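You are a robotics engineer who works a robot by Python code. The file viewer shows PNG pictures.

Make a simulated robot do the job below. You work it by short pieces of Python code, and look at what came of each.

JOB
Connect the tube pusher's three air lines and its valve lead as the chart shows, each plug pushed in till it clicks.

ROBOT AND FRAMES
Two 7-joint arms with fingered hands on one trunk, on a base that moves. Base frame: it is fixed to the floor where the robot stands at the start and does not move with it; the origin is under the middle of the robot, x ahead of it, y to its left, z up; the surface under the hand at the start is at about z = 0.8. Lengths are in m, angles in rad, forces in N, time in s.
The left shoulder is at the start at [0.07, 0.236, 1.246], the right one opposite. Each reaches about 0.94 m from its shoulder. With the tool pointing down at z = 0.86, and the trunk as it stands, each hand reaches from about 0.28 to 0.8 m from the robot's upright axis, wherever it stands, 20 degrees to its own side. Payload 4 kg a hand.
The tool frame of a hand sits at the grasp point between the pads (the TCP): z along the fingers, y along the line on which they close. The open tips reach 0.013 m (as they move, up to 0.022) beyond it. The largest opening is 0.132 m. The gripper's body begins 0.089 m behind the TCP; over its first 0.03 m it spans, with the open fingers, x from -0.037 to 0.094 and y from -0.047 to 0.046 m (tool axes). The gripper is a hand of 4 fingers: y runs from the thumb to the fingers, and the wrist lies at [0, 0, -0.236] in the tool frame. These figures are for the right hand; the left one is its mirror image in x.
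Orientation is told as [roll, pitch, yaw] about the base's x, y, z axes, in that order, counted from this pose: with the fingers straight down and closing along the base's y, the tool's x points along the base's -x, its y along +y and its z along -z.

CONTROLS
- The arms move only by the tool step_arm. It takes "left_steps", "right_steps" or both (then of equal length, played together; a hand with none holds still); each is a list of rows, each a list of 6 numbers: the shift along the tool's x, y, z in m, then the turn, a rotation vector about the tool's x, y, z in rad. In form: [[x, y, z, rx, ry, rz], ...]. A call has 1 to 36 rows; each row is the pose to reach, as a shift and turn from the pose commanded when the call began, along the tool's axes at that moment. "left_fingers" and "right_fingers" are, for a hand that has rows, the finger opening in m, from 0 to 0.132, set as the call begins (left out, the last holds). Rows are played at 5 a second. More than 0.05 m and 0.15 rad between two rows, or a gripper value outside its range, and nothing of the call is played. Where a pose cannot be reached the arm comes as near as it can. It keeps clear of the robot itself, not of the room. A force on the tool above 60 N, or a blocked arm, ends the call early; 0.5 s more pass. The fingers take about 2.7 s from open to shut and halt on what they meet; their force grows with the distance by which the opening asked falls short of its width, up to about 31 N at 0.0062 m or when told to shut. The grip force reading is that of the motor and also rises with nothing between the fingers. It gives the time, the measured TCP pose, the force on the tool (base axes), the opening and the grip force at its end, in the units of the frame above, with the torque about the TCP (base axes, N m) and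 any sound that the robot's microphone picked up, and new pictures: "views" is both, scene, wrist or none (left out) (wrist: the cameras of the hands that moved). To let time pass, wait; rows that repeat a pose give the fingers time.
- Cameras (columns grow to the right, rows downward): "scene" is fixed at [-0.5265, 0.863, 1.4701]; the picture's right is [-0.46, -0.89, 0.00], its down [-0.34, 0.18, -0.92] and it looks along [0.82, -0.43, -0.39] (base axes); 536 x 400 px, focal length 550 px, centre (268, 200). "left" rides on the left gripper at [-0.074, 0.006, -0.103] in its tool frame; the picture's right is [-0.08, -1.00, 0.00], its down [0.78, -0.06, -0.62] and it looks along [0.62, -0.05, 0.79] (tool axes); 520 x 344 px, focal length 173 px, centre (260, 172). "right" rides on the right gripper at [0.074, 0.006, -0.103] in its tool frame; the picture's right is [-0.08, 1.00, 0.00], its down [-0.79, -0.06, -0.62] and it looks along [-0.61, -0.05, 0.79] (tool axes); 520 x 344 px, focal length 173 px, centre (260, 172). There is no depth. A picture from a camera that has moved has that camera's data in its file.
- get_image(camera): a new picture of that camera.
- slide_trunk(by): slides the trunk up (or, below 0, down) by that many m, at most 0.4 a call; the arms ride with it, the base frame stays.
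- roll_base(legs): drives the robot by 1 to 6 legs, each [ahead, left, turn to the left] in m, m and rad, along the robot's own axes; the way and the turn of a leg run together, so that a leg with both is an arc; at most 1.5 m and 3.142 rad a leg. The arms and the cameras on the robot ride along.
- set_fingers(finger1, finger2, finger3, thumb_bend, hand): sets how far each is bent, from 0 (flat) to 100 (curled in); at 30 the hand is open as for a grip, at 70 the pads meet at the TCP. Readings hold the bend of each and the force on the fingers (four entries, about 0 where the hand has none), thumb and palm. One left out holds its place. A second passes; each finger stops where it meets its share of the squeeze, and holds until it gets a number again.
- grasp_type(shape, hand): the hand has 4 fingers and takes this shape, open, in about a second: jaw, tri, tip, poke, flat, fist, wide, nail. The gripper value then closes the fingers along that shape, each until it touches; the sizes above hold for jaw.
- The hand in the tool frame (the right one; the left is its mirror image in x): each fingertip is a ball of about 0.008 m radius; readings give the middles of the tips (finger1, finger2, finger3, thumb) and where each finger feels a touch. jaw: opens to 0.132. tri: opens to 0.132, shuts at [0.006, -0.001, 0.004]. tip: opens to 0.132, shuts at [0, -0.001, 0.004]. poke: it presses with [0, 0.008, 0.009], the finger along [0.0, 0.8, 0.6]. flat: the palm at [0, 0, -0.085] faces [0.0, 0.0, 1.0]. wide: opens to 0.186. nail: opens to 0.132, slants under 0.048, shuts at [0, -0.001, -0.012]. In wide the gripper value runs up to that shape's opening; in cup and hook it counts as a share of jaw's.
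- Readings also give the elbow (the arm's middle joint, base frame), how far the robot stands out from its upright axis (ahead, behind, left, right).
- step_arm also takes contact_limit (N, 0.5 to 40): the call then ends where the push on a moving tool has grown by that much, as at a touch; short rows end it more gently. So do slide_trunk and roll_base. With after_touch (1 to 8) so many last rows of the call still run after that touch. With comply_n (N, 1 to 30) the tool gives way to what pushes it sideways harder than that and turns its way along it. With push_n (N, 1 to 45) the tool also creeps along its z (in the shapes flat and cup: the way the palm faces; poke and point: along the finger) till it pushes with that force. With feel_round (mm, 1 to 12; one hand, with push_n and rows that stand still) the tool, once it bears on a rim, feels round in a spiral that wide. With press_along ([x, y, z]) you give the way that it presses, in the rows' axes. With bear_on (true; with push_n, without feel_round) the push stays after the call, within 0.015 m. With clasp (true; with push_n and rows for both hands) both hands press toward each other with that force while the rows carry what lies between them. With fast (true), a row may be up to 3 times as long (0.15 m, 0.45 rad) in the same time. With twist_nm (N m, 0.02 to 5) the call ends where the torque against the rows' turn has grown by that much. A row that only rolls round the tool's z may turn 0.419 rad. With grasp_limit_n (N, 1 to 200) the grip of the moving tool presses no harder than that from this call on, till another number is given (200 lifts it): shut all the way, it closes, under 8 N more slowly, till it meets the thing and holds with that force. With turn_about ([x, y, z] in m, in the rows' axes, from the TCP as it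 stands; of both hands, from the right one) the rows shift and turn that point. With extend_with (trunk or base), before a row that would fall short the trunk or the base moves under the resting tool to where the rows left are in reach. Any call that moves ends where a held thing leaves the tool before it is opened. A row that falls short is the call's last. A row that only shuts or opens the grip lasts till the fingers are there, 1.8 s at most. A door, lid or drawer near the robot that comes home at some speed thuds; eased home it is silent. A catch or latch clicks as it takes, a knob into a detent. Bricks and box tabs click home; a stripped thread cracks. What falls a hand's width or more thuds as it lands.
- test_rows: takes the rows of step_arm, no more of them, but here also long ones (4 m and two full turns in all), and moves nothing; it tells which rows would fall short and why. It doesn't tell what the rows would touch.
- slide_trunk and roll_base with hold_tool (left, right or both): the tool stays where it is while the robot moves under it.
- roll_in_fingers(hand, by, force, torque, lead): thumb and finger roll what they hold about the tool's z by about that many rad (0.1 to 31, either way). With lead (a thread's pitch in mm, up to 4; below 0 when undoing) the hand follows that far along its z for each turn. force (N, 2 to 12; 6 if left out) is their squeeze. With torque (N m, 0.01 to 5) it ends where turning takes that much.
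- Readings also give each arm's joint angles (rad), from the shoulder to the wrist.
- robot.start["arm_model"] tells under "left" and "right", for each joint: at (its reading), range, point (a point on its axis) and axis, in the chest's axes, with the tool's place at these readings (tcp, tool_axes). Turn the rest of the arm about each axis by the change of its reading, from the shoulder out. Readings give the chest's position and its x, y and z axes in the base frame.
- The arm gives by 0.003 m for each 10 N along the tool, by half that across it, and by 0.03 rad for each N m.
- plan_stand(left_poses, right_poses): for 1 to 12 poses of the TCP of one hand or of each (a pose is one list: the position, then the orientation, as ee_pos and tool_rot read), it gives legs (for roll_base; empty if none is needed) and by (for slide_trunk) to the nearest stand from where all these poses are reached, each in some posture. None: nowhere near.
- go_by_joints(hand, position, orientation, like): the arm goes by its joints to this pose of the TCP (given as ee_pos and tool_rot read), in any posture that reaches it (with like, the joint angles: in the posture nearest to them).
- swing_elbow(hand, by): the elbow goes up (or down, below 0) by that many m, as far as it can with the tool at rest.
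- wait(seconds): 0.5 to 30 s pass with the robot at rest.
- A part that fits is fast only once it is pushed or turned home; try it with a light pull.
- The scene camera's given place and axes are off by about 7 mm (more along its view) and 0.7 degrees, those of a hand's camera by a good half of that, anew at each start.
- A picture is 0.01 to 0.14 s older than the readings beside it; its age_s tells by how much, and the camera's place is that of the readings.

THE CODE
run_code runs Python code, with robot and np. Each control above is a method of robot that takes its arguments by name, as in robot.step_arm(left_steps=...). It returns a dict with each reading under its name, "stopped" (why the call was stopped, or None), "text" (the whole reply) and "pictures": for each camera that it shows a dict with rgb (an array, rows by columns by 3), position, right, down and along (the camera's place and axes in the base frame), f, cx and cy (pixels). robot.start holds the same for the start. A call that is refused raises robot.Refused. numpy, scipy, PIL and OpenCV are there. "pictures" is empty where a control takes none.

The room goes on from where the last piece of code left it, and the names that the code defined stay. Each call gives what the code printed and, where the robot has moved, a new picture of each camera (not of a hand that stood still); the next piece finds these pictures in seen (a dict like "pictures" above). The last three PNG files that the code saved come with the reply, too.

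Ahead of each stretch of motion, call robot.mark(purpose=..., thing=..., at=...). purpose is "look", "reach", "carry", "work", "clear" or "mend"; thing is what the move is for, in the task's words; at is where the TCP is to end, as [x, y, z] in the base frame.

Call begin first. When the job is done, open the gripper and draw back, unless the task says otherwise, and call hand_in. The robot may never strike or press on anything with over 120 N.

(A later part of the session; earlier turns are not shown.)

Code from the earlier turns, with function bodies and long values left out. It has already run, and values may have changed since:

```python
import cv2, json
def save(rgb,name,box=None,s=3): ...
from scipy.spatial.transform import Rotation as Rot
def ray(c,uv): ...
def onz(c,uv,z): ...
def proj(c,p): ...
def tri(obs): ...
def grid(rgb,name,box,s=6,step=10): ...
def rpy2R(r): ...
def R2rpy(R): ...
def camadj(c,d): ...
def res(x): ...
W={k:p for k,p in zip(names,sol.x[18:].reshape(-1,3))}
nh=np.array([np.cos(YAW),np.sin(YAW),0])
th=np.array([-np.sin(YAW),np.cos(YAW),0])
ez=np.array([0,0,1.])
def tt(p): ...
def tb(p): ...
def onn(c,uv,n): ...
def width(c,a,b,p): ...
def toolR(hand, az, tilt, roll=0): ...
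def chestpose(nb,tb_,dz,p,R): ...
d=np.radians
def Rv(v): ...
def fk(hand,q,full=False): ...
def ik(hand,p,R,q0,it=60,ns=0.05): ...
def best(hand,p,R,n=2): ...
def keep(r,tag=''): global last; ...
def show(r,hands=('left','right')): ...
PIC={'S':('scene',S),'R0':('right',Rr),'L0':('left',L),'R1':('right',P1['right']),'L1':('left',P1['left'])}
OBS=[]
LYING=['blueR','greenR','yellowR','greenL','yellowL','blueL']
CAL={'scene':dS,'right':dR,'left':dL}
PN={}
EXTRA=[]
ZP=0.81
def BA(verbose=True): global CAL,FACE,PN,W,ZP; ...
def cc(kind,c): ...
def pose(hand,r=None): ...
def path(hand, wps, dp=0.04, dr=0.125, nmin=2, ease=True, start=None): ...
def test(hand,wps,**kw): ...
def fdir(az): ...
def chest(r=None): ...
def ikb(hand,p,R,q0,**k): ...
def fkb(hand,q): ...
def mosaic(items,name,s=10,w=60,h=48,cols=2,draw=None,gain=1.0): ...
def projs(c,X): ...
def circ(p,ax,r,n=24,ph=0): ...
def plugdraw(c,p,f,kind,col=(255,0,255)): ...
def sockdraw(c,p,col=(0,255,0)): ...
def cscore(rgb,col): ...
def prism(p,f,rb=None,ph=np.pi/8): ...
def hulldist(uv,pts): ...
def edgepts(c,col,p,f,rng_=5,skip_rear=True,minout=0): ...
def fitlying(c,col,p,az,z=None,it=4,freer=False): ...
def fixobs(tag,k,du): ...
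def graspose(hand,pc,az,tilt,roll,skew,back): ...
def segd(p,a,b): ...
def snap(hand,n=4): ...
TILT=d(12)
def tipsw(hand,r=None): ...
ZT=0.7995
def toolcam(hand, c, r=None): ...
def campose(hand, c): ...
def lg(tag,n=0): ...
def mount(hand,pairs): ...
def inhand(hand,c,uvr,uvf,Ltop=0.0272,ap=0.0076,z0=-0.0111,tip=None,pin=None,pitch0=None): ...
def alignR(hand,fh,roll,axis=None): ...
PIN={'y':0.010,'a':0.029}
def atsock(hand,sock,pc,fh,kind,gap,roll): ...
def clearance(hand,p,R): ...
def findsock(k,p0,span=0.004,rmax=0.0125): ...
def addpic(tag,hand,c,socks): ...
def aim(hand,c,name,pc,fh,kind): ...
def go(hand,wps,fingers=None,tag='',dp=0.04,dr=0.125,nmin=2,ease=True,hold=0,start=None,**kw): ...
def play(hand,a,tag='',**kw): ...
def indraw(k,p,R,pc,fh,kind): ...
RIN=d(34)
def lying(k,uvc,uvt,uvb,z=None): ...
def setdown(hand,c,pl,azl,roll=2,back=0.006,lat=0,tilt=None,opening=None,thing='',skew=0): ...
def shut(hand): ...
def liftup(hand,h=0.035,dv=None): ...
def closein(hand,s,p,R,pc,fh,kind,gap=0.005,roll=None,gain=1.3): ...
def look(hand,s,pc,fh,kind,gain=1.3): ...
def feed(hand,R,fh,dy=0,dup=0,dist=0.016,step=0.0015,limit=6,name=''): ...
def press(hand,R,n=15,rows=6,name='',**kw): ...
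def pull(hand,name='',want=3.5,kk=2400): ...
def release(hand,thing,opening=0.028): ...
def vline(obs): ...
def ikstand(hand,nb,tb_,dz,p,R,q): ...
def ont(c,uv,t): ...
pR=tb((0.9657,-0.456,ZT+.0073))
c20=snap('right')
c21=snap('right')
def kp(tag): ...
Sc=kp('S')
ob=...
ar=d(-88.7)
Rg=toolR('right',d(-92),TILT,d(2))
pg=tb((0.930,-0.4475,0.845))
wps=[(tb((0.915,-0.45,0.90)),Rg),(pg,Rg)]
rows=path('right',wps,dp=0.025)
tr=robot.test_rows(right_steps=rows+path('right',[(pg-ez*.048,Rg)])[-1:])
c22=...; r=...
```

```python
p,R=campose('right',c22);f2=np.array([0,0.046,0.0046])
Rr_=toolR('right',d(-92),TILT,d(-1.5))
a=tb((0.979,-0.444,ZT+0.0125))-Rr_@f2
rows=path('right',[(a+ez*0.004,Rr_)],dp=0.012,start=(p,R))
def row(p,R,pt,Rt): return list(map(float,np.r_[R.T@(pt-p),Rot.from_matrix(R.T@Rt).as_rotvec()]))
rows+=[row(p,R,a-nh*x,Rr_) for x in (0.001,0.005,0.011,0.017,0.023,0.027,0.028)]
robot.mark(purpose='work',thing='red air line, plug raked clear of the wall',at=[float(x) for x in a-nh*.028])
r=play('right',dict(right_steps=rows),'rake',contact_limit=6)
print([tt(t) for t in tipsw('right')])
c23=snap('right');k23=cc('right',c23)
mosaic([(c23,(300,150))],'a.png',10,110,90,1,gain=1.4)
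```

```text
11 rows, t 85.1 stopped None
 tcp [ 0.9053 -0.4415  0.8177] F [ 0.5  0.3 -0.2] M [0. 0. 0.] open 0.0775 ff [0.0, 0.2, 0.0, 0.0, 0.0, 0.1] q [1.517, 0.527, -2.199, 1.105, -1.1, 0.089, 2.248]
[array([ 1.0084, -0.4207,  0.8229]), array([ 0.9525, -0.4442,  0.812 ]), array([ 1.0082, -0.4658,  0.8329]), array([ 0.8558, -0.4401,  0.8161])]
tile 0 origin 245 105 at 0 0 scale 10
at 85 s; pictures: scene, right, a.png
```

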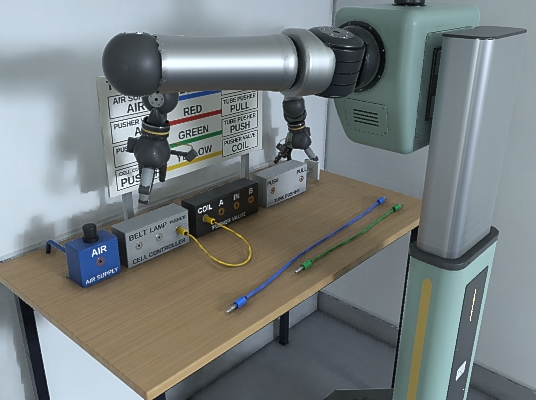

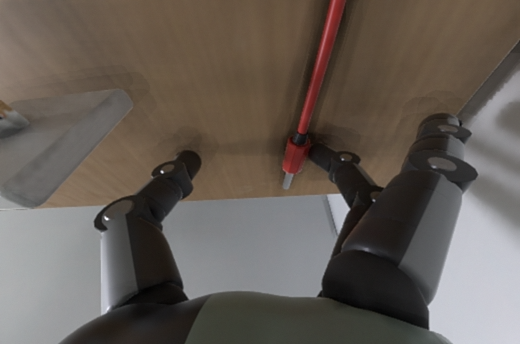

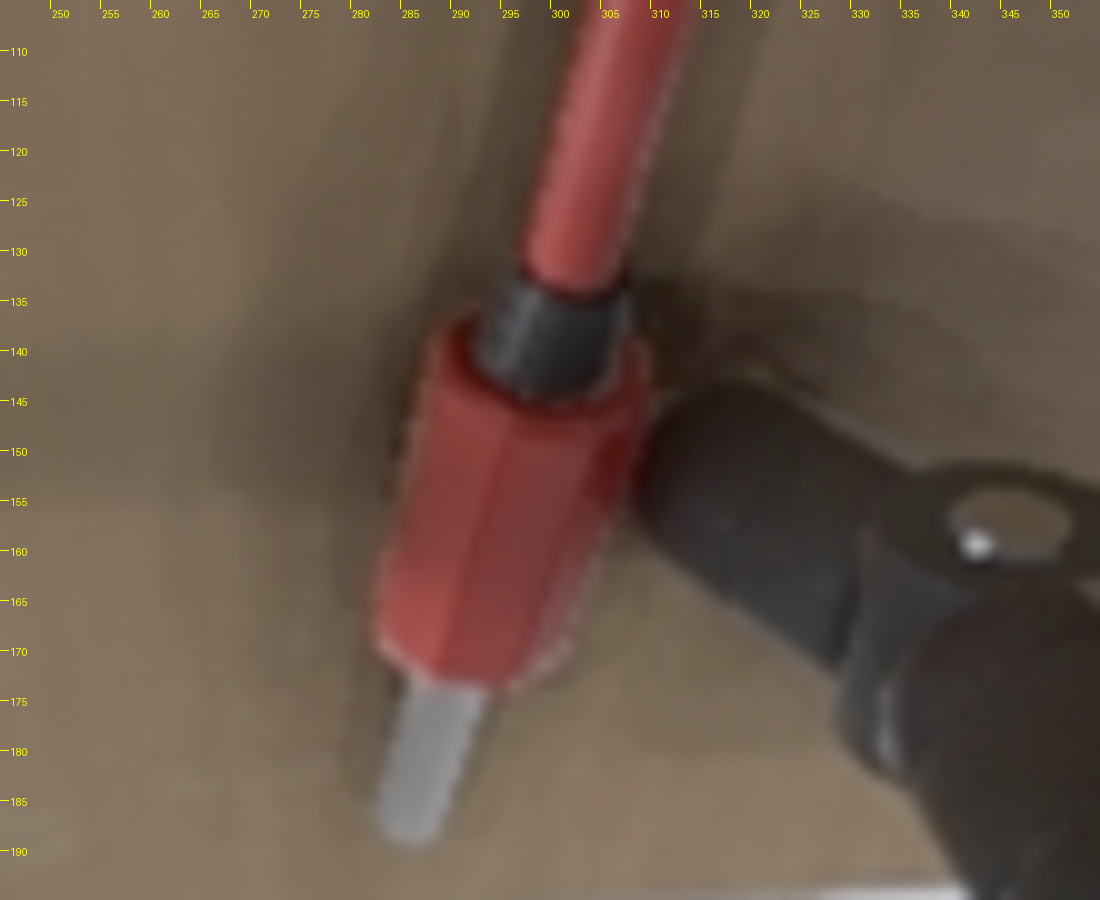

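```python
def topedge(k,uvr,uvf,uvt=None):
    a=onz(k,uvr,ZT+.0150);b=onz(k,uvf,ZT+.0150);v=tt(b-a);azl=np.arctan2(v[1],v[0]);c0=(a+b)/2;c0[2]=ZT+.0075
    print('plug',tt(c0),'az',round(np.degrees(azl),1),'top len',round(np.linalg.norm(v),4))
    if uvt is not None:
        v=tt(onz(k,uvt,ZT+.0075)-c0);print(' by tip: az',round(np.degrees(np.arctan2(v[1],v[0])),1),'len',round(np.linalg.norm(v),4))
    return c0,azl
pr,ar=topedge(k23,(300,147.8),(293.3,173.7),(285.3,189.3))
pr2,ar2,_=fitlying(k23,'red',pr,ar)
pg,Rg=graspose('right',np.r_[pr[:2],ZT+.0095],ar,TILT,d(2),0,0.006)
print([tt(pg+Rg@t) for t in np.array([[.023,.103,-.012],[-.023,.103,-.012]])])
robot.mark(purpose='reach',thing='red air line, plug behind the pusher',at=[float(x) for x in pg])
r=go('right',[(pg+ez*.022,Rg)],dp=0.01,fingers=0.03,tag='centre red',start=campose('right',c23),hold=1)
print(r['right_fingertips']);print([tt(t) for t in tipsw('right')])
c24=snap('right');k24=cc('right',c24)
mosaic([(c24,(260,165),plugdraw(k24,pr,fdir(ar),'a')+[(projs(k24,circ(t,k24['along'],.008)),(0,255,0)) for t in tipsw('right')])],'a.png',11,110,90,1,gain=1.4)
```

```text
plug [ 0.9363 -0.4491  0.807 ] az -97.3 top len 0.0277
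 by tip: az -99.2 len 0.0472
fit [ 0.9367 -0.4486  0.807 ] az -101.3 r 0.0078 rms 0.43 84
[array([ 1.0442, -0.4343,  0.8077]), array([ 1.0381, -0.4789,  0.8172])]
7 rows, t 86.9 stopped None
 tcp [ 0.9368 -0.4465  0.8195] F [0.4 0.2 0.5] M [ 0.02 -0.02 -0.01] open 0.0278 ff [0.1, 0.0, 0.0, 0.0, 0.0, 0.1] q [1.489, 0.473, -2.178, 0.958, -1.093, 0.106, 2.276]
[[0.0228, 0.1005, -0.0109], [-0.0003, 0.0194, -0.0116], [-0.0228, 0.1014, -0.0109], [0.0005, -0.0239, -0.0126]]
[array([ 1.0394, -0.4353,  0.8288]), array([ 0.9559, -0.4469,  0.8316]), array([ 1.0341, -0.4795,  0.8384]), array([ 0.9131, -0.4403,  0.8309])]
tile 0 origin 205 120 at 0 0 scale 11
at 87 s; pictures: scene, right, a.png
```

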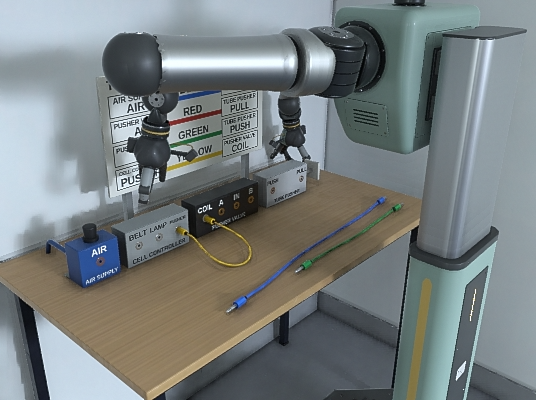

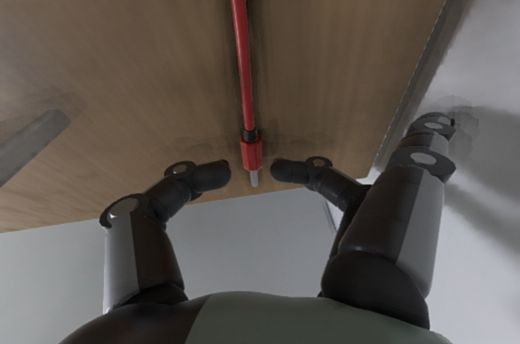

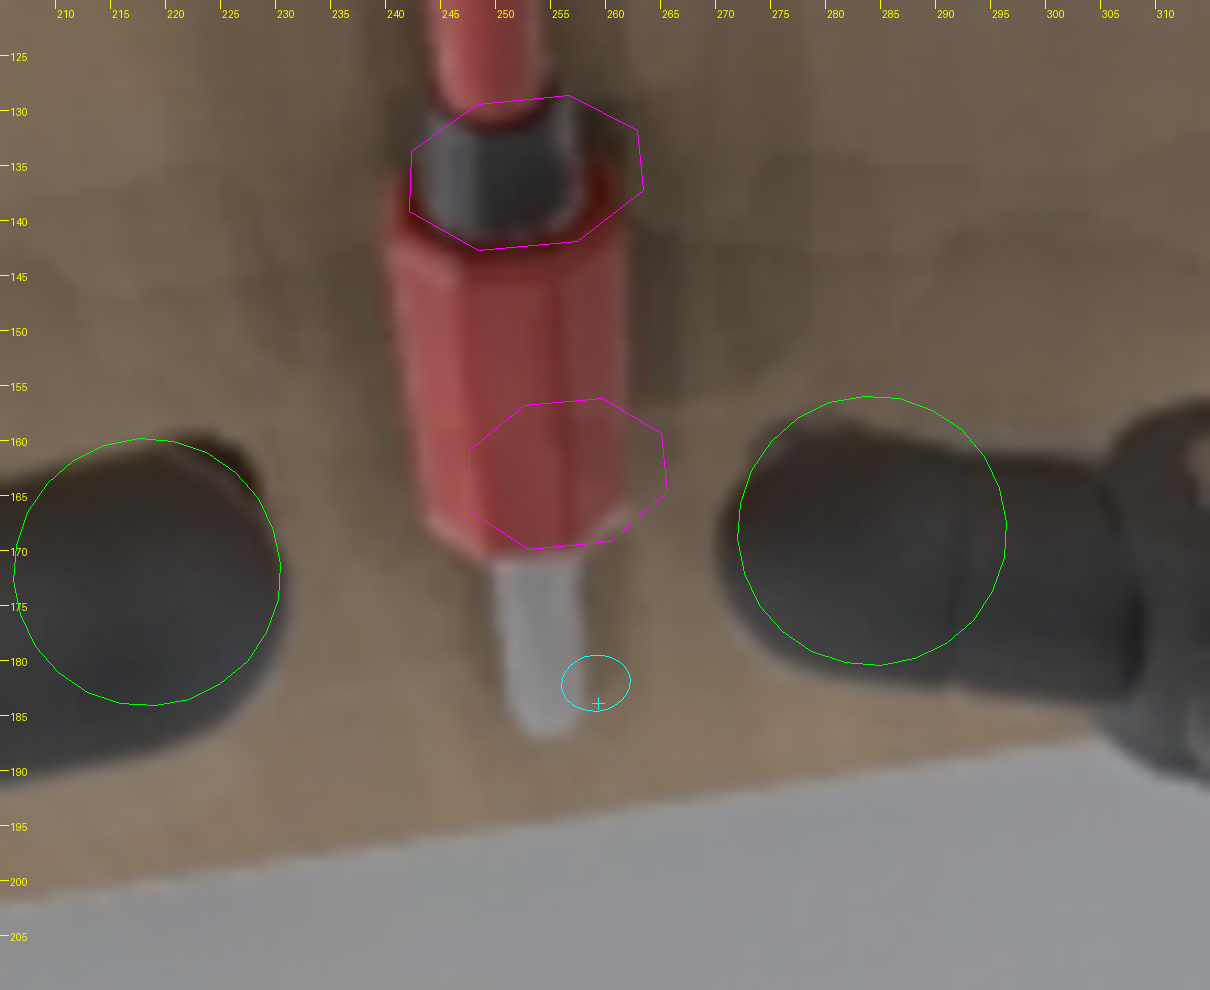

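```python
pr,ar=topedge(k24,(251.0,145.3),(252.8,170.8),(254.4,186.0))
ar=d(-99.5)
r=setdown('right',c24,pr,ar,roll=3)
c25=snap('right')
if tipsw('right')[[1,3],2].max()<0.812:shut('right')
c26=snap('right')
mosaic([(c25,(254,182)),(c26,(254,182))],'a.png',10,75,80,2,gain=1.5)
```

```text
plug [ 0.9336 -0.4504  0.807 ] az -101.0 top len 0.0272
 by tip: az -100.7 len 0.0455
4 rows, t 88.0 stopped None
 tcp [ 0.9353 -0.4462  0.7999] F [-0.2 -0.2 -0.2] M [-0.01 -0.02 -0.02] open 0.0299 ff [0.0, 0.1, 0.0, 0.0, 0.0, 0.0] q [1.445, 0.468, -2.164, 0.935, -1.063, 0.079, 2.307]
4 rows, t 88.9 stopped None
 tcp [ 0.9368 -0.4468  0.7987] F [-1.1 -0.   3.1] M [ 0.03  0.08 -0.07] open 0.0303 ff [0.1, 0.0, 0.0, 0.0, 3.6, 0.0] q [1.438, 0.461, -2.166, 0.916, -1.061, 0.086, 2.3]
 meanF [-0.5  0.5  1.6]
 touch [None, None, None, [0.0061, -0.0233, -0.003]]
[array([ 1.0403, -0.4393,  0.8088]), array([ 0.9596, -0.4478,  0.8113]), array([ 1.0314, -0.4847,  0.8184]), array([ 0.9126, -0.4398,  0.8103])]
5 rows, t 91.8 stopped None
 tcp [ 0.9383 -0.4468  0.7993] F [ 1.4 -1.   3.4] M [ 0.01 -0.41  0.  ] open 0.0101 ff [3.2, 6.4, 0.9, 0.1, 6.5, 0.1] q [1.442, 0.471, -2.161, 0.935, -1.052, 0.068, 2.309]
 meanF [ 1.3 -0.   4.4]
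 touch [[0.023, 0.0942, 0.001], [0.0006, 0.0051, -0.0111], [-0.0219, 0.0809, 0.0092], [-0.0001, -0.0106, -0.0127]]
[[0.0233, 0.0939, -0.005], [-0.0004, 0.0112, -0.011], [-0.0235, 0.0811, 0.0025], [-0.0001, -0.017, -0.0128]] [8.0, 73.0, 23.0, 55.0]
[array([ 1.0346, -0.439 ,  0.8057]), array([ 0.9489, -0.4467,  0.8109]), array([ 1.014 , -0.4835,  0.8072]), array([ 0.9211, -0.4413,  0.8107])]
tile 0 origin 216 142 at 0 0 scale 10
tile 1 origin 216 142 at 750 0 scale 10
at 92 s; pictures: scene, right, a.png
```

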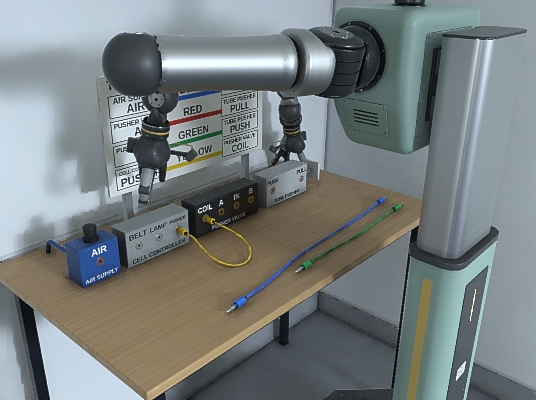

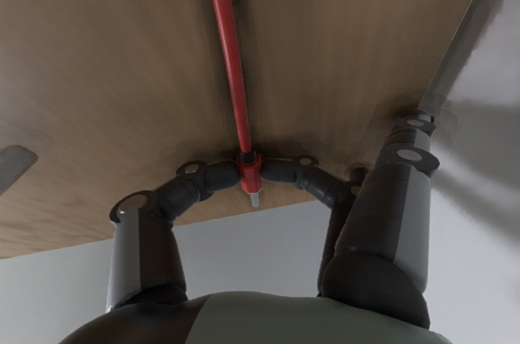

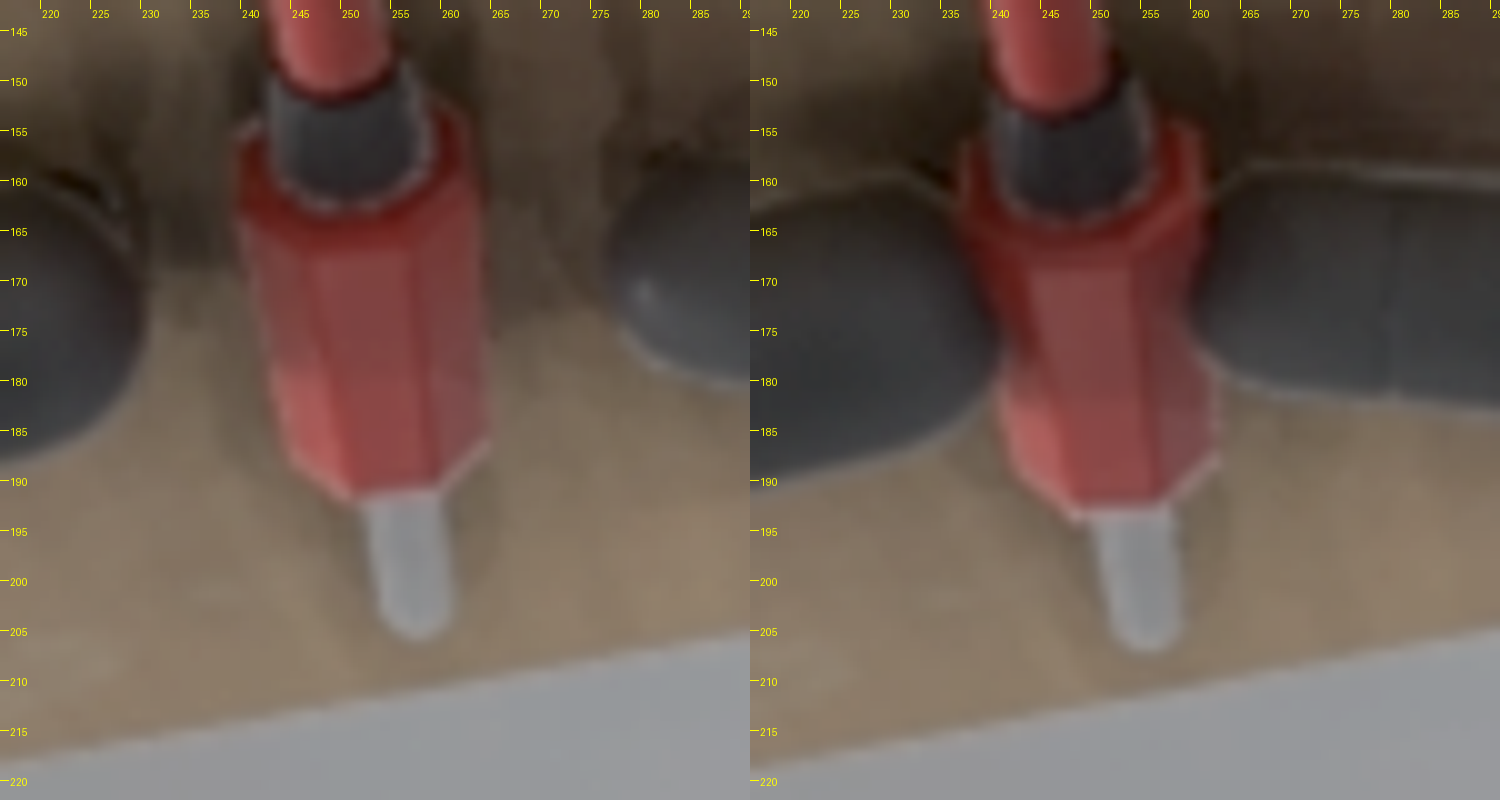

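```python
k25=cc('right',c25);p25,R25=campose('right',c25)
top=[onz(k25,uv,ZT+0.0150) for uv in [(251.8,166.6),(255.5,191.3)]];print(np.linalg.norm(top[1]-top[0]),[R25.T@(x-p25) for x in top])
p,R=pose('right')
robot.mark(purpose='carry',thing='red air line, drawn out from behind the chart',at=[float(x) for x in tb((0.925,-0.54,1.38))])
r=go('right',[(p+ez*0.04-nh*.003,R)],fingers=0.0,tag='lift',dp=0.010,grasp_limit_n=200)
if min(np.array(r['right_finger forces'])[[1,4]])>8:
    wps=[(tb((0.935,-0.51,0.95)),toolR('right',d(-92),d(18))),(tb((0.93,-0.555,1.10)),toolR('right',d(-75),d(30))),(tb((0.922,-0.545,1.30)),toolR('right',d(-55),d(45)))]
    rows=path('right',wps,dp=0.028);tr=robot.test_rows(right_steps=rows);print(tr['text'])
    if 'fall short' not in tr['text']: r=go('right',wps,dp=0.028,tag='draw out')
c27=snap('right');sc=snap('scene');lc=snap('left')
save(c27['rgb'],'a.png',None,2);grid(sc['rgb'],'b.png',(220,0,400,220),6)
```

```text
0.026965657302799605 [array([ 0.0074, -0.0012, -0.0179]), array([-0.019 , -0.0015, -0.0123])]
7 rows, t 93.7 stopped None
 tcp [ 0.9332 -0.4467  0.8391] F [-1.   0.6 -0.2] M [-0.03 -0.01 -0.02] open 0.0074 ff [0.0, 13.7, 0.0, 0.0, 13.7, 0.0] q [1.52, 0.525, -2.129, 1.044, -1.138, 0.051, 2.321]
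 touch [None, [-0.0002, 0.0061, -0.011], None, [-0.0001, -0.0091, -0.0117]]
every row is in reach
right fingertips at the last pose, as now bent (base frame): [[1.087, -0.129, 1.28], [1.053, -0.189, 1.306], [1.113, -0.15, 1.312], [1.036, -0.21, 1.308]]
20 rows, t 98.1 stopped None
 tcp [ 0.923  -0.5464  1.3002] F [ 0.2 -0.1 -1.1] M [ 0.01 -0.    0.  ] open 0.0074 ff [0.0, 13.6, 0.0, 0.0, 13.5, 0.0] q [2.574, 0.665, -2.436, 1.653, -1.466, -0.072, 1.641]
 touch [None, [0.0005, 0.0061, -0.0112], None, [-0.0002, -0.009, -0.0118]]
at 99 s; pictures: scene, right, a.png, b.png
```

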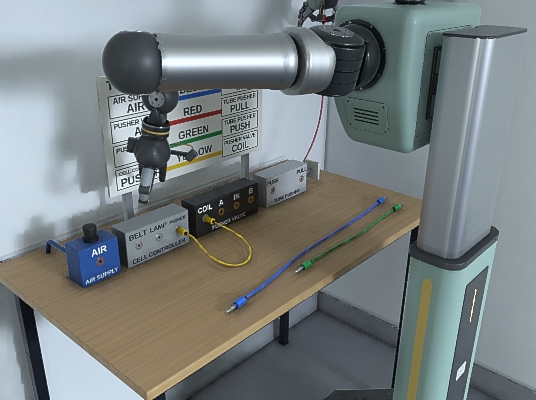

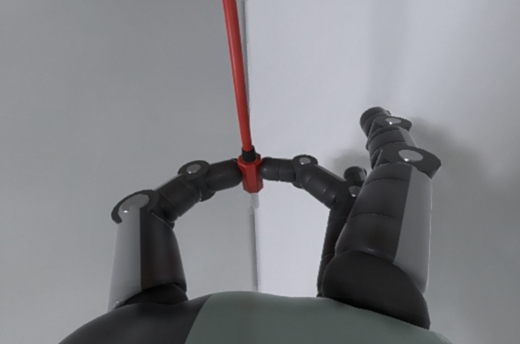

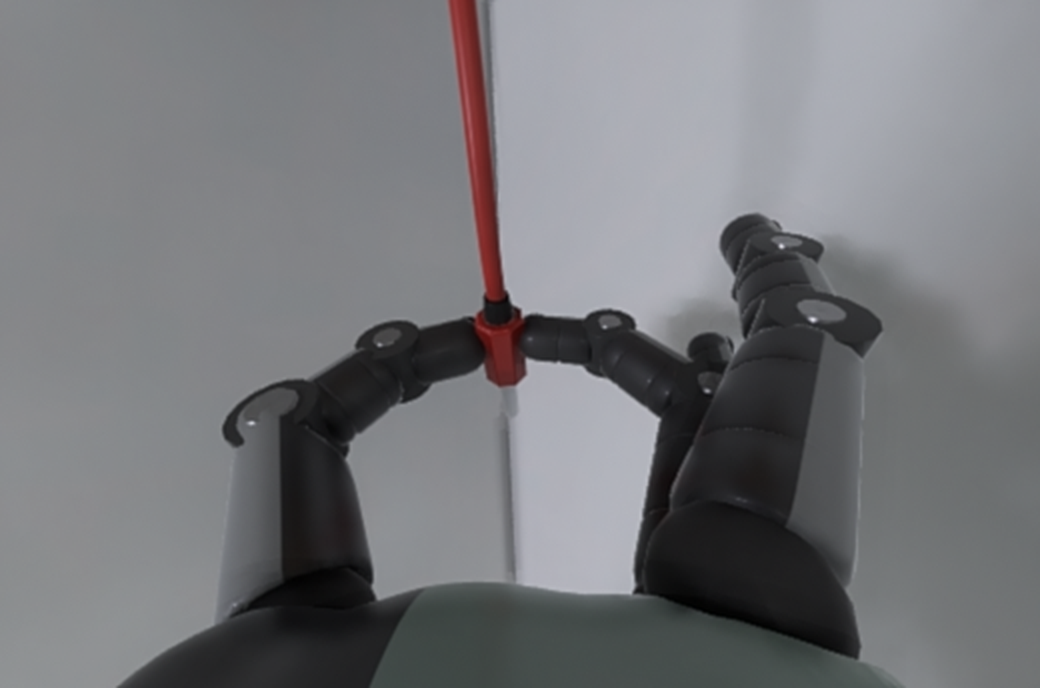

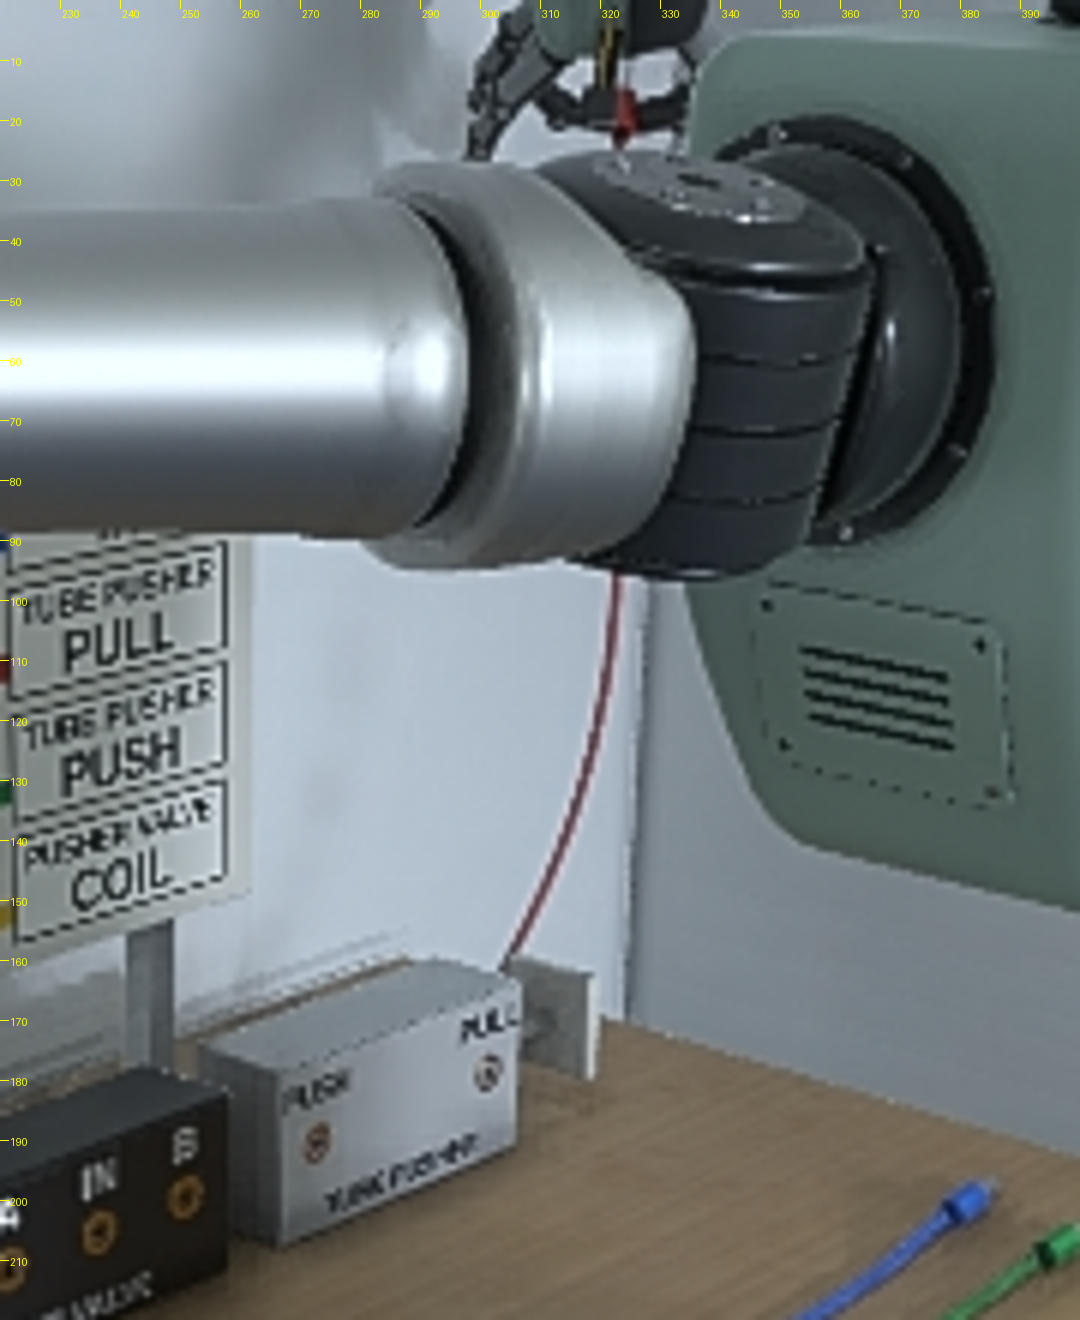

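```python
print(last['trunk travel left (down, up)'])
r=keep(robot.slide_trunk(by=0.125),'trunk up');show(r)
sc=snap('scene',2);grid(sc['rgb'],'b.png',(240,60,400,220),7)
```

```text
[-0.794, 0.146]
t 101.5 stopped None base [0.3087, 0.0382, 0.348] chest [0.3146, 0.0389, 1.4385]
left tcp [0.7441 0.3305 1.1136] rot [0.004, 0.202, -2.008] F [0.0338 0.0941 0.    ] M [ 0.006  -0.0128  0.    ] open 0.0282 grip 0.1 q [1.796, 1.279, -1.888, 2.164, -1.464, -0.209, 1.669]
right tcp [ 0.9231 -0.5459  1.4241] rot [-0.002, -0.786, -0.612] F [ 0.8014  0.4558 -0.5   ] M [-0.0376  0.0135  0.    ] open 0.0074 grip 13.7 q [2.574, 0.667, -2.438, 1.656, -1.466, -0.072, 1.644]
  extra right_touch [None, [-0.0002, 0.0066, -0.0107], None, [0.0003, -0.009, -0.0126]]
at 102 s; pictures: scene, right, left, b.png
```

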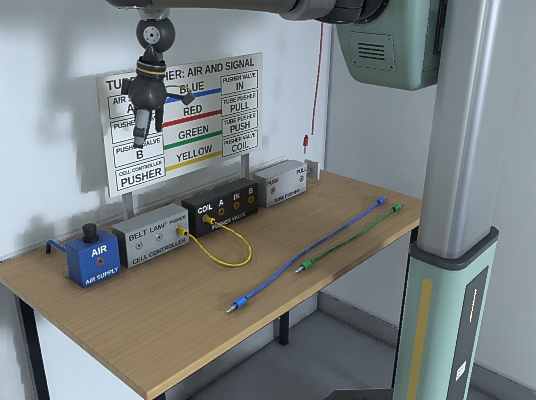

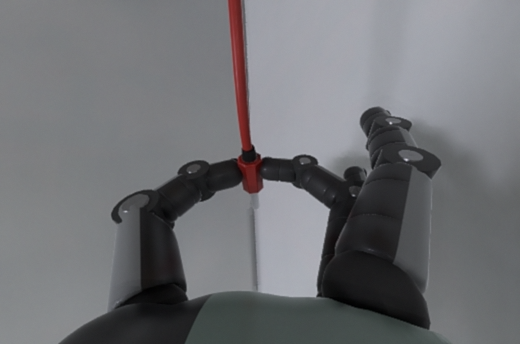

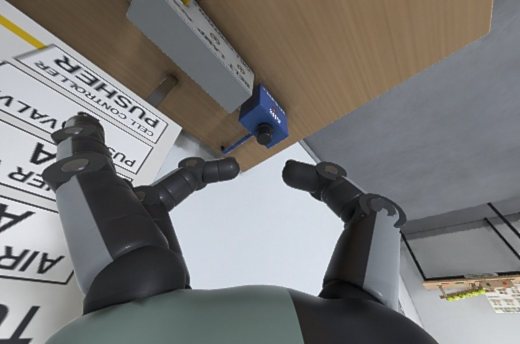

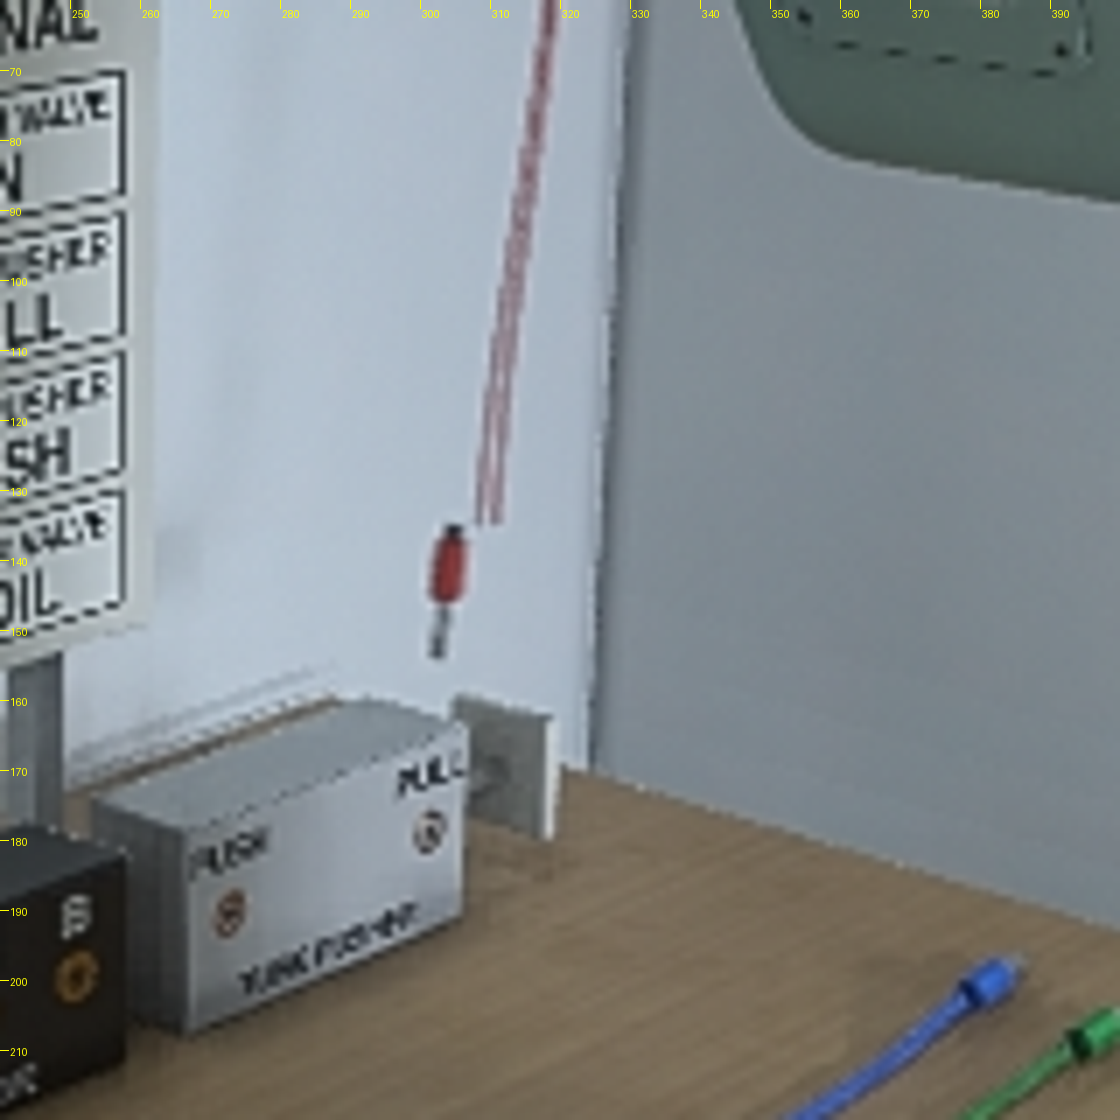

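```python
robot.mark(purpose='carry',thing='red air line, to the front of the boxes',at=[float(x) for x in tb((0.742,-0.41,1.42))])
r=keep(robot.roll_base(legs=[[-0.085,0.005,0.0],[-0.058,0.095,0.0]]),'roll back');show(r)
if r['stopped'] is None:
    r=keep(robot.set_fingers(hand='right',finger1=0,finger3=0),'spread');print(r['right_finger forces'],r['right_fingertips'])
    wps=[(tb((0.745,-0.405,1.42)),toolR('right',d(12),d(42)))]
    rows=path('right',wps,dp=0.02,dr=0.09);tr=robot.test_rows(right_steps=rows);print(tr['text'])
    if 'fall short' not in tr['text']: r=go('right',wps,dp=0.02,dr=0.09,tag='turn high')
ims=[]
for i in range(3):
    ims.append(robot.get_image(camera='scene')['pictures']['scene'])
mosaic([(x,(350,140)) for x in ims],'b.png',4,120,200,3)
```

```text
t 104.2 stopped None base [0.1418, 0.0864, 0.343] chest [0.1433, 0.0906, 1.4395]
left tcp [0.5988 0.4342 1.1136] rot [0.007, 0.202, -2.007] F [ 0.0265 -0.222  -1.    ] M [-0.0034 -0.0094 -0.01  ] open 0.0282 grip 0.1 q [1.796, 1.281, -1.888, 2.162, -1.464, -0.208, 1.665]
right tcp [ 0.7783 -0.4405  1.4277] rot [-0.002, -0.79, -0.613] F [ 0.0529 -0.4441 -0.1   ] M [-0.0282  0.0101 -0.03  ] open 0.0077 grip 13.6 q [2.573, 0.665, -2.438, 1.653, -1.466, -0.072, 1.642]
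  extra right_touch [None, [0.0001, 0.0053, -0.011], None, [-0.0009, -0.0102, -0.0119]]
[0.1, 13.4, 0.0, 0.1, 13.4, 0.0] [[0.0231, 0.1026, -0.013], [0.0006, 0.0097, -0.0115], [-0.0227, 0.1011, -0.0108], [0.0001, -0.0169, -0.0121]]
every row is in reach
right fingertips at the last pose, as now bent (base frame): [[0.763, -0.056, 1.415], [0.827, -0.125, 1.429], [0.794, -0.039, 1.444], [0.841, -0.147, 1.429]]
15 rows, t 109.4 stopped None
 tcp [ 0.7465 -0.4048  1.422 ] F [-0.5 -0.2 -1.2] M [-0.02 -0.03 -0.02] open 0.1067 ff [0.0, 13.2, 0.0, 0.0, 13.2, 0.0] q [2.62, 1.333, -2.087, 1.836, -1.29, 0.147, 0.333]
 touch [None, [-0.0002, 0.0053, -0.0111], None, [-0.0004, -0.0101, -0.0121]]
tile 0 origin 290 40 at 0 0 scale 4
tile 1 origin 290 40 at 480 0 scale 4
tile 2 origin 290 40 at 960 0 scale 4
at 110 s; pictures: scene, right, left, b.png
```

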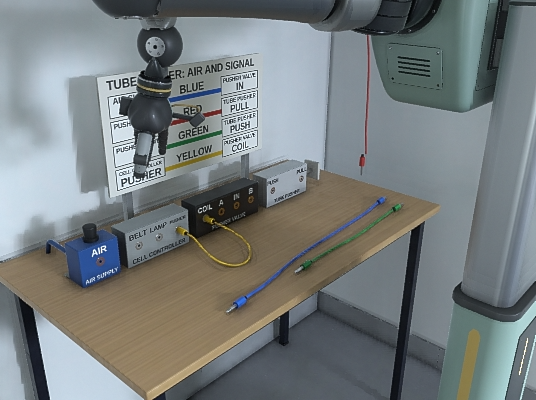

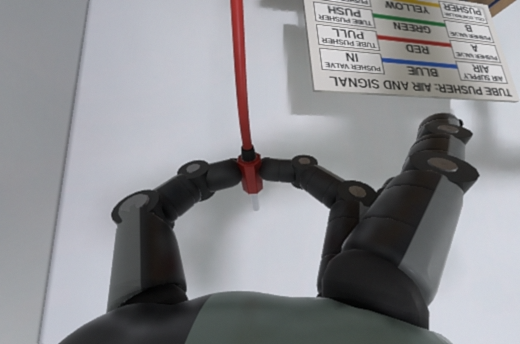

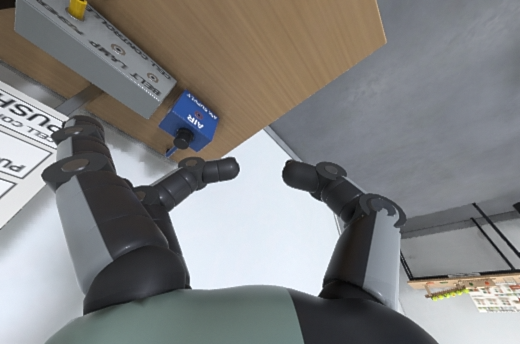

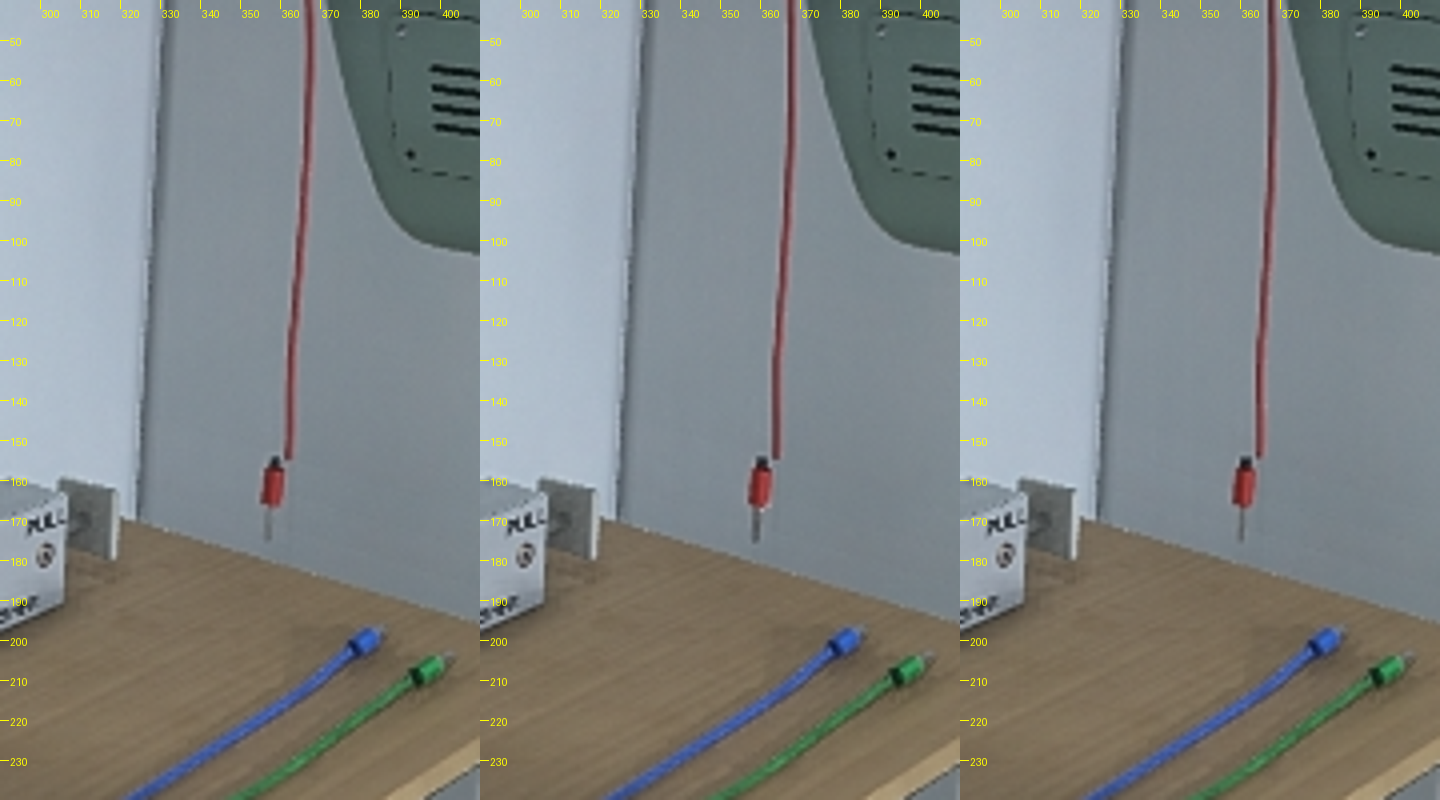

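```python
Sc=kp('S')
def redblob(c,box):
    s=cscore(c['rgb'],'red')[box[1]:box[3],box[0]:box[2]]>0.45
    n,lab,st,ce=cv2.connectedComponentsWithStats(cv2.erode(s.astype(np.uint8),np.ones((3,3))))
    if n<2:return None
    i=1+np.argmax(st[1:,4]);return ce[i]+.5+box[:2]
for i in range(5):
    r=keep(robot.wait(seconds=0.5),'wait');c=robot.get_image(camera='scene')['pictures']['scene'];uv=redblob(c,np.array([310,140,420,190]))
    print(r['time'],uv,None if uv is None else tt(ont(Sc,uv,-0.425)))
```

```text
112.7 [368.1364 156.6818] [ 0.637  -0.425   0.9274]
113.3 [361.  158.5] [ 0.6619 -0.425   0.9156]
113.9 [366.0455 159.2273] [ 0.6436 -0.425   0.9176]
114.5 [363.0833 155.9167] [ 0.6552 -0.425   0.9257]
115.1 [363.0385 160.7308] [ 0.6539 -0.425   0.9102]
at 115 s; pictures: scene
```

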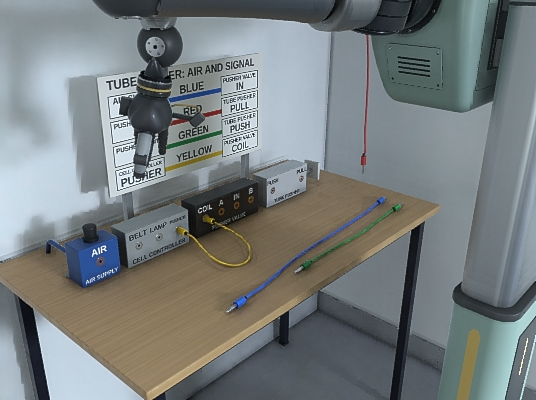

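```python
RP=0.0034
pc,fh=inhand('right',c25,(251.8,166.6),(255.5,191.3),Ltop=.027,ap=.0075,z0=-.0087,tip=(257.5,204.1),pin=PIN['a'])
pc,fh=inhand('right',c26,(248.8,168.4),(252.7,192.8),Ltop=.027,ap=.0075,z0=-.0099,tip=(255.6,205.4),pin=PIN['a'])
ps,Rs=atsock('right',W['A'],pc,fh,'a',0.028,RIN)
robot.mark(purpose='carry',thing='red air line, plug to valve A',at=[float(x) for x in ps])
wps=[(tb((0.745,-0.25,1.26)),toolR('right',d(25),d(36))),(tb((0.725,-0.06,1.08)),toolR('right',d(28),d(22),d(8))),(tb((0.705,0.04,0.92)),toolR('right',d(12),d(14),d(24))),(ps,Rs)]
r=keep(robot.slide_trunk(by=-0.085),'trunk down');show(r)
rows=path('right',wps,dp=0.032);tr=robot.test_rows(right_steps=rows);print(len(rows),tr['text'])
if 'fall short' not in tr['text']: r=go('right',wps,dp=0.032,tag='to A',hold=1)
c28=snap('right');k28=cc('right',c28)
mosaic([(c28,(254,192),sockdraw(k28,W['A']))],'a.png',12,90,95,1,gain=1.5)
```

```text
in hand: centre [-0.0045 -0.0014 -0.0077] skew -1.3 tilt 11.4 res [ 0.4 -0.3 -1.   0.8  0.2  0.8 -0.5]
in hand: centre [-0.0049 -0.0033 -0.0087] skew -1.4 tilt 11.5 res [ 0.1 -0.4 -0.3  0.9  0.2  0.2 -0.6]
t 116.8 stopped None base [0.1448, 0.0864, 0.34] chest [0.1476, 0.0863, 1.3569]
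left tcp [0.6019 0.4308 1.029 ] rot [0.003, 0.204, -2.009] F [ 0.4705 -0.1691  0.4   ] M [ 0.006  -0.0128  0.02  ] open 0.0282 grip 0.1 q [1.794, 1.281, -1.895, 2.162, -1.459, -0.213, 1.665]
right tcp [ 0.7447 -0.4041  1.337 ] rot [0.005, -0.732, 0.551] F [-0.3838 -0.1809 -0.2   ] M [ 0.0162  0.0154 -0.02  ] open 0.1067 grip 13.6 q [2.627, 1.337, -2.098, 1.84, -1.286, 0.147, 0.333]
  extra right_touch [None, [0.0004, 0.0045, -0.0109], None, [-0.0003, -0.0099, -0.0125]]
24 every row is in reach
right fingertips at the last pose, as now bent (base frame): [[0.605, 0.365, 0.904], [0.655, 0.3, 0.855], [0.65, 0.377, 0.91], [0.663, 0.279, 0.841]]
25 rows, t 122.8 stopped None
 tcp [0.7194 0.0561 0.8403] F [-0.2 -1.2 -0.1] M [0.02 0.02 0.01] open 0.1067 ff [0.1, 13.2, 0.1, 0.1, 13.5, 0.0] q [1.335, 0.414, -2.079, 1.508, -0.34, -0.077, 1.045]
 touch [None, [-0.0006, 0.0046, -0.0116], None, [-0.0001, -0.0101, -0.0124]]
tile 0 origin 209 144 at 0 0 scale 12
at 123 s; pictures: scene, right, left, a.png
```

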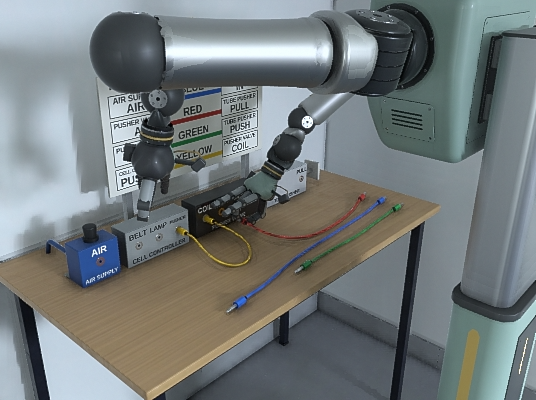

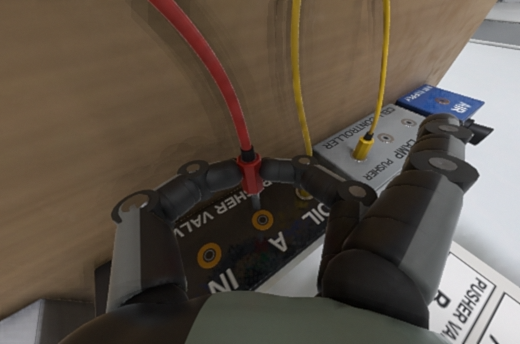

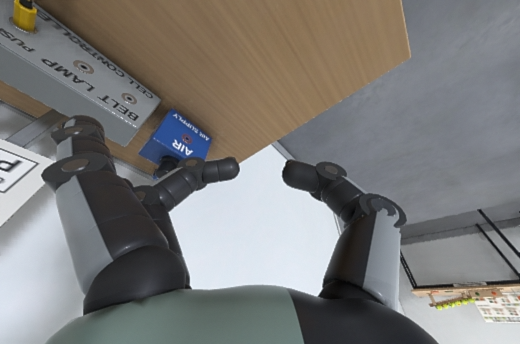

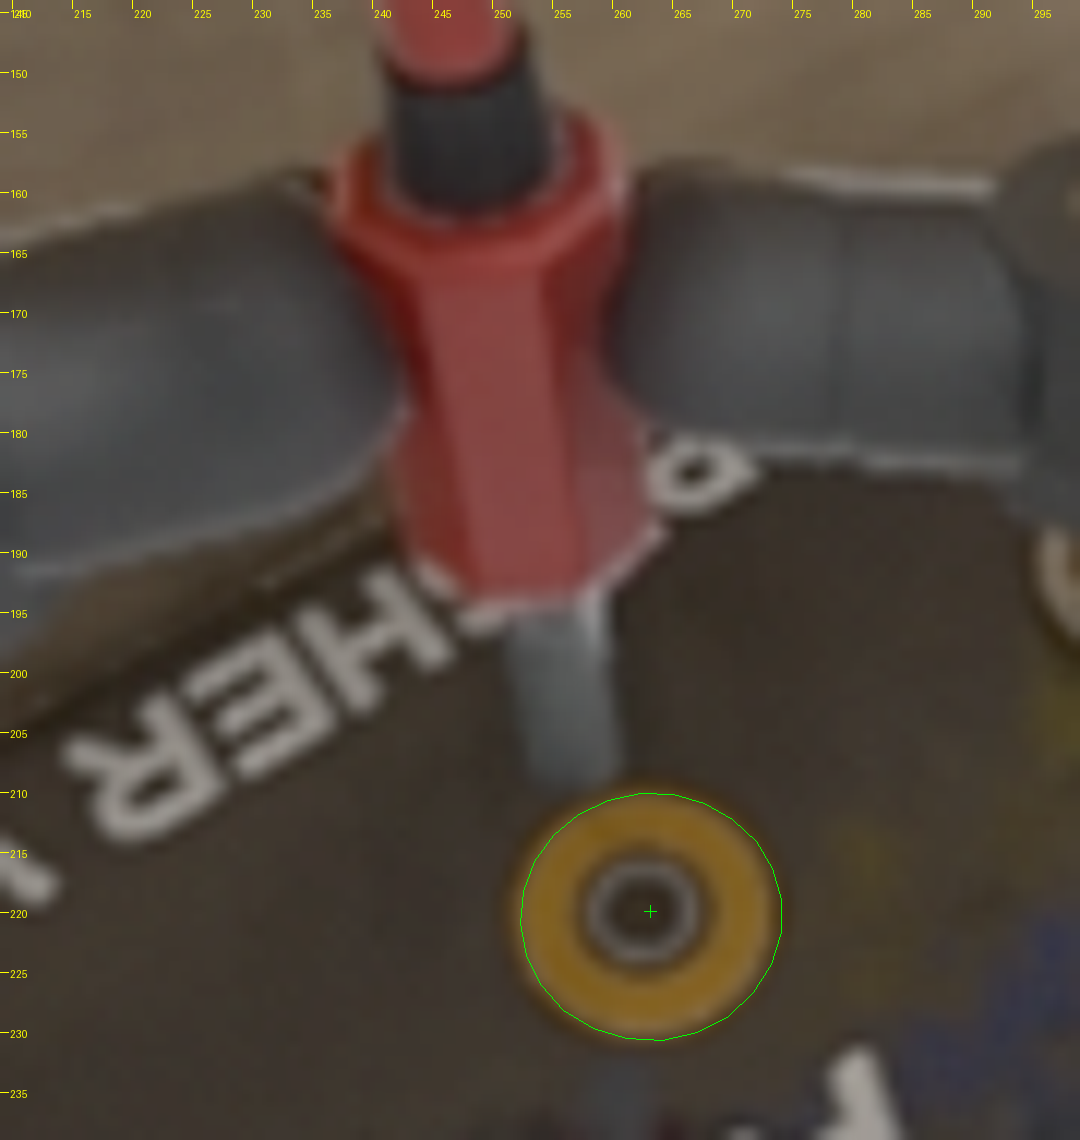

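```python
addpic('R28','right',c28,['A','IN','AIR','BELT']);BA(False);print(CAL['right'],FACE)
NAX=np.cos(-FACE[1])*nh+np.sin(-FACE[1])*th
k25=cc('right',c25);p25,R25=campose('right',c25)
top=[onz(k25,uv,ZT+0.0150) for uv in [(251.8,166.6),(255.5,191.3)]];print(np.linalg.norm(top[1]-top[0]),[R25.T@(x-p25) for x in top])
pc,fh=inhand('right',c28,(248.7,166.6),(253.0,193.7),Ltop=.027,ap=.0075,z0=-.0097,tip=(256.7,208.8),pin=PIN['a'])
s,p,R=aim('right',c28,'A',pc,fh,'a')
pt,Rt=atsock('right',s,pc,fh,'a',-0.030,RIN);clearance('right',pt,Rt)
mosaic([(c28,(254,192),sockdraw(cc('right',c28),s)+indraw(cc('right',c28),p,R,pc,fh,'a'))],'b.png',12,70,85,1,gain=2)
```

```text
A off mm [-0.  -0.4 -0.4] px [262.7 219.9] q 0.13
IN off mm [-0.  -0.2 -0.4] px [209.4 255.2] q 0.11
AIR off mm [0.  1.9 0.1] px [442.6 100.8] q 0.64
BELT off mm [ 0.   0.9 -0.3] px [408.9 122.7] q 0.37
[ 0.0036  0.0033  0.004  -0.0027 -0.0015 -0.0036] [0.7944 0.0055 0.8493]
0.026940422792826504 [array([ 0.0071, -0.0011, -0.0179]), array([-0.0192, -0.0014, -0.0123])]
in hand: centre [-0.005  -0.003  -0.0089] skew -0.4 tilt 7.2 res [-0.1 -0.3  0.1  0.7  0.2 -0.1 -0.5]
socket - tip (along, left, up) mm [29.   5.1 -0. ] axis error deg [-1.5  4.2] q 0.13
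   frontfinger [0.7975 0.1367 0.9139]
   rearfinger [0.7519 0.1399 0.909 ]
   palmcorner [ 0.8021 -0.0312  0.8939]
   thumbknuckle [ 0.7717 -0.0107  0.8435]
tile 0 origin 219 150 at 0 0 scale 12
at 123 s; pictures: b.png
```

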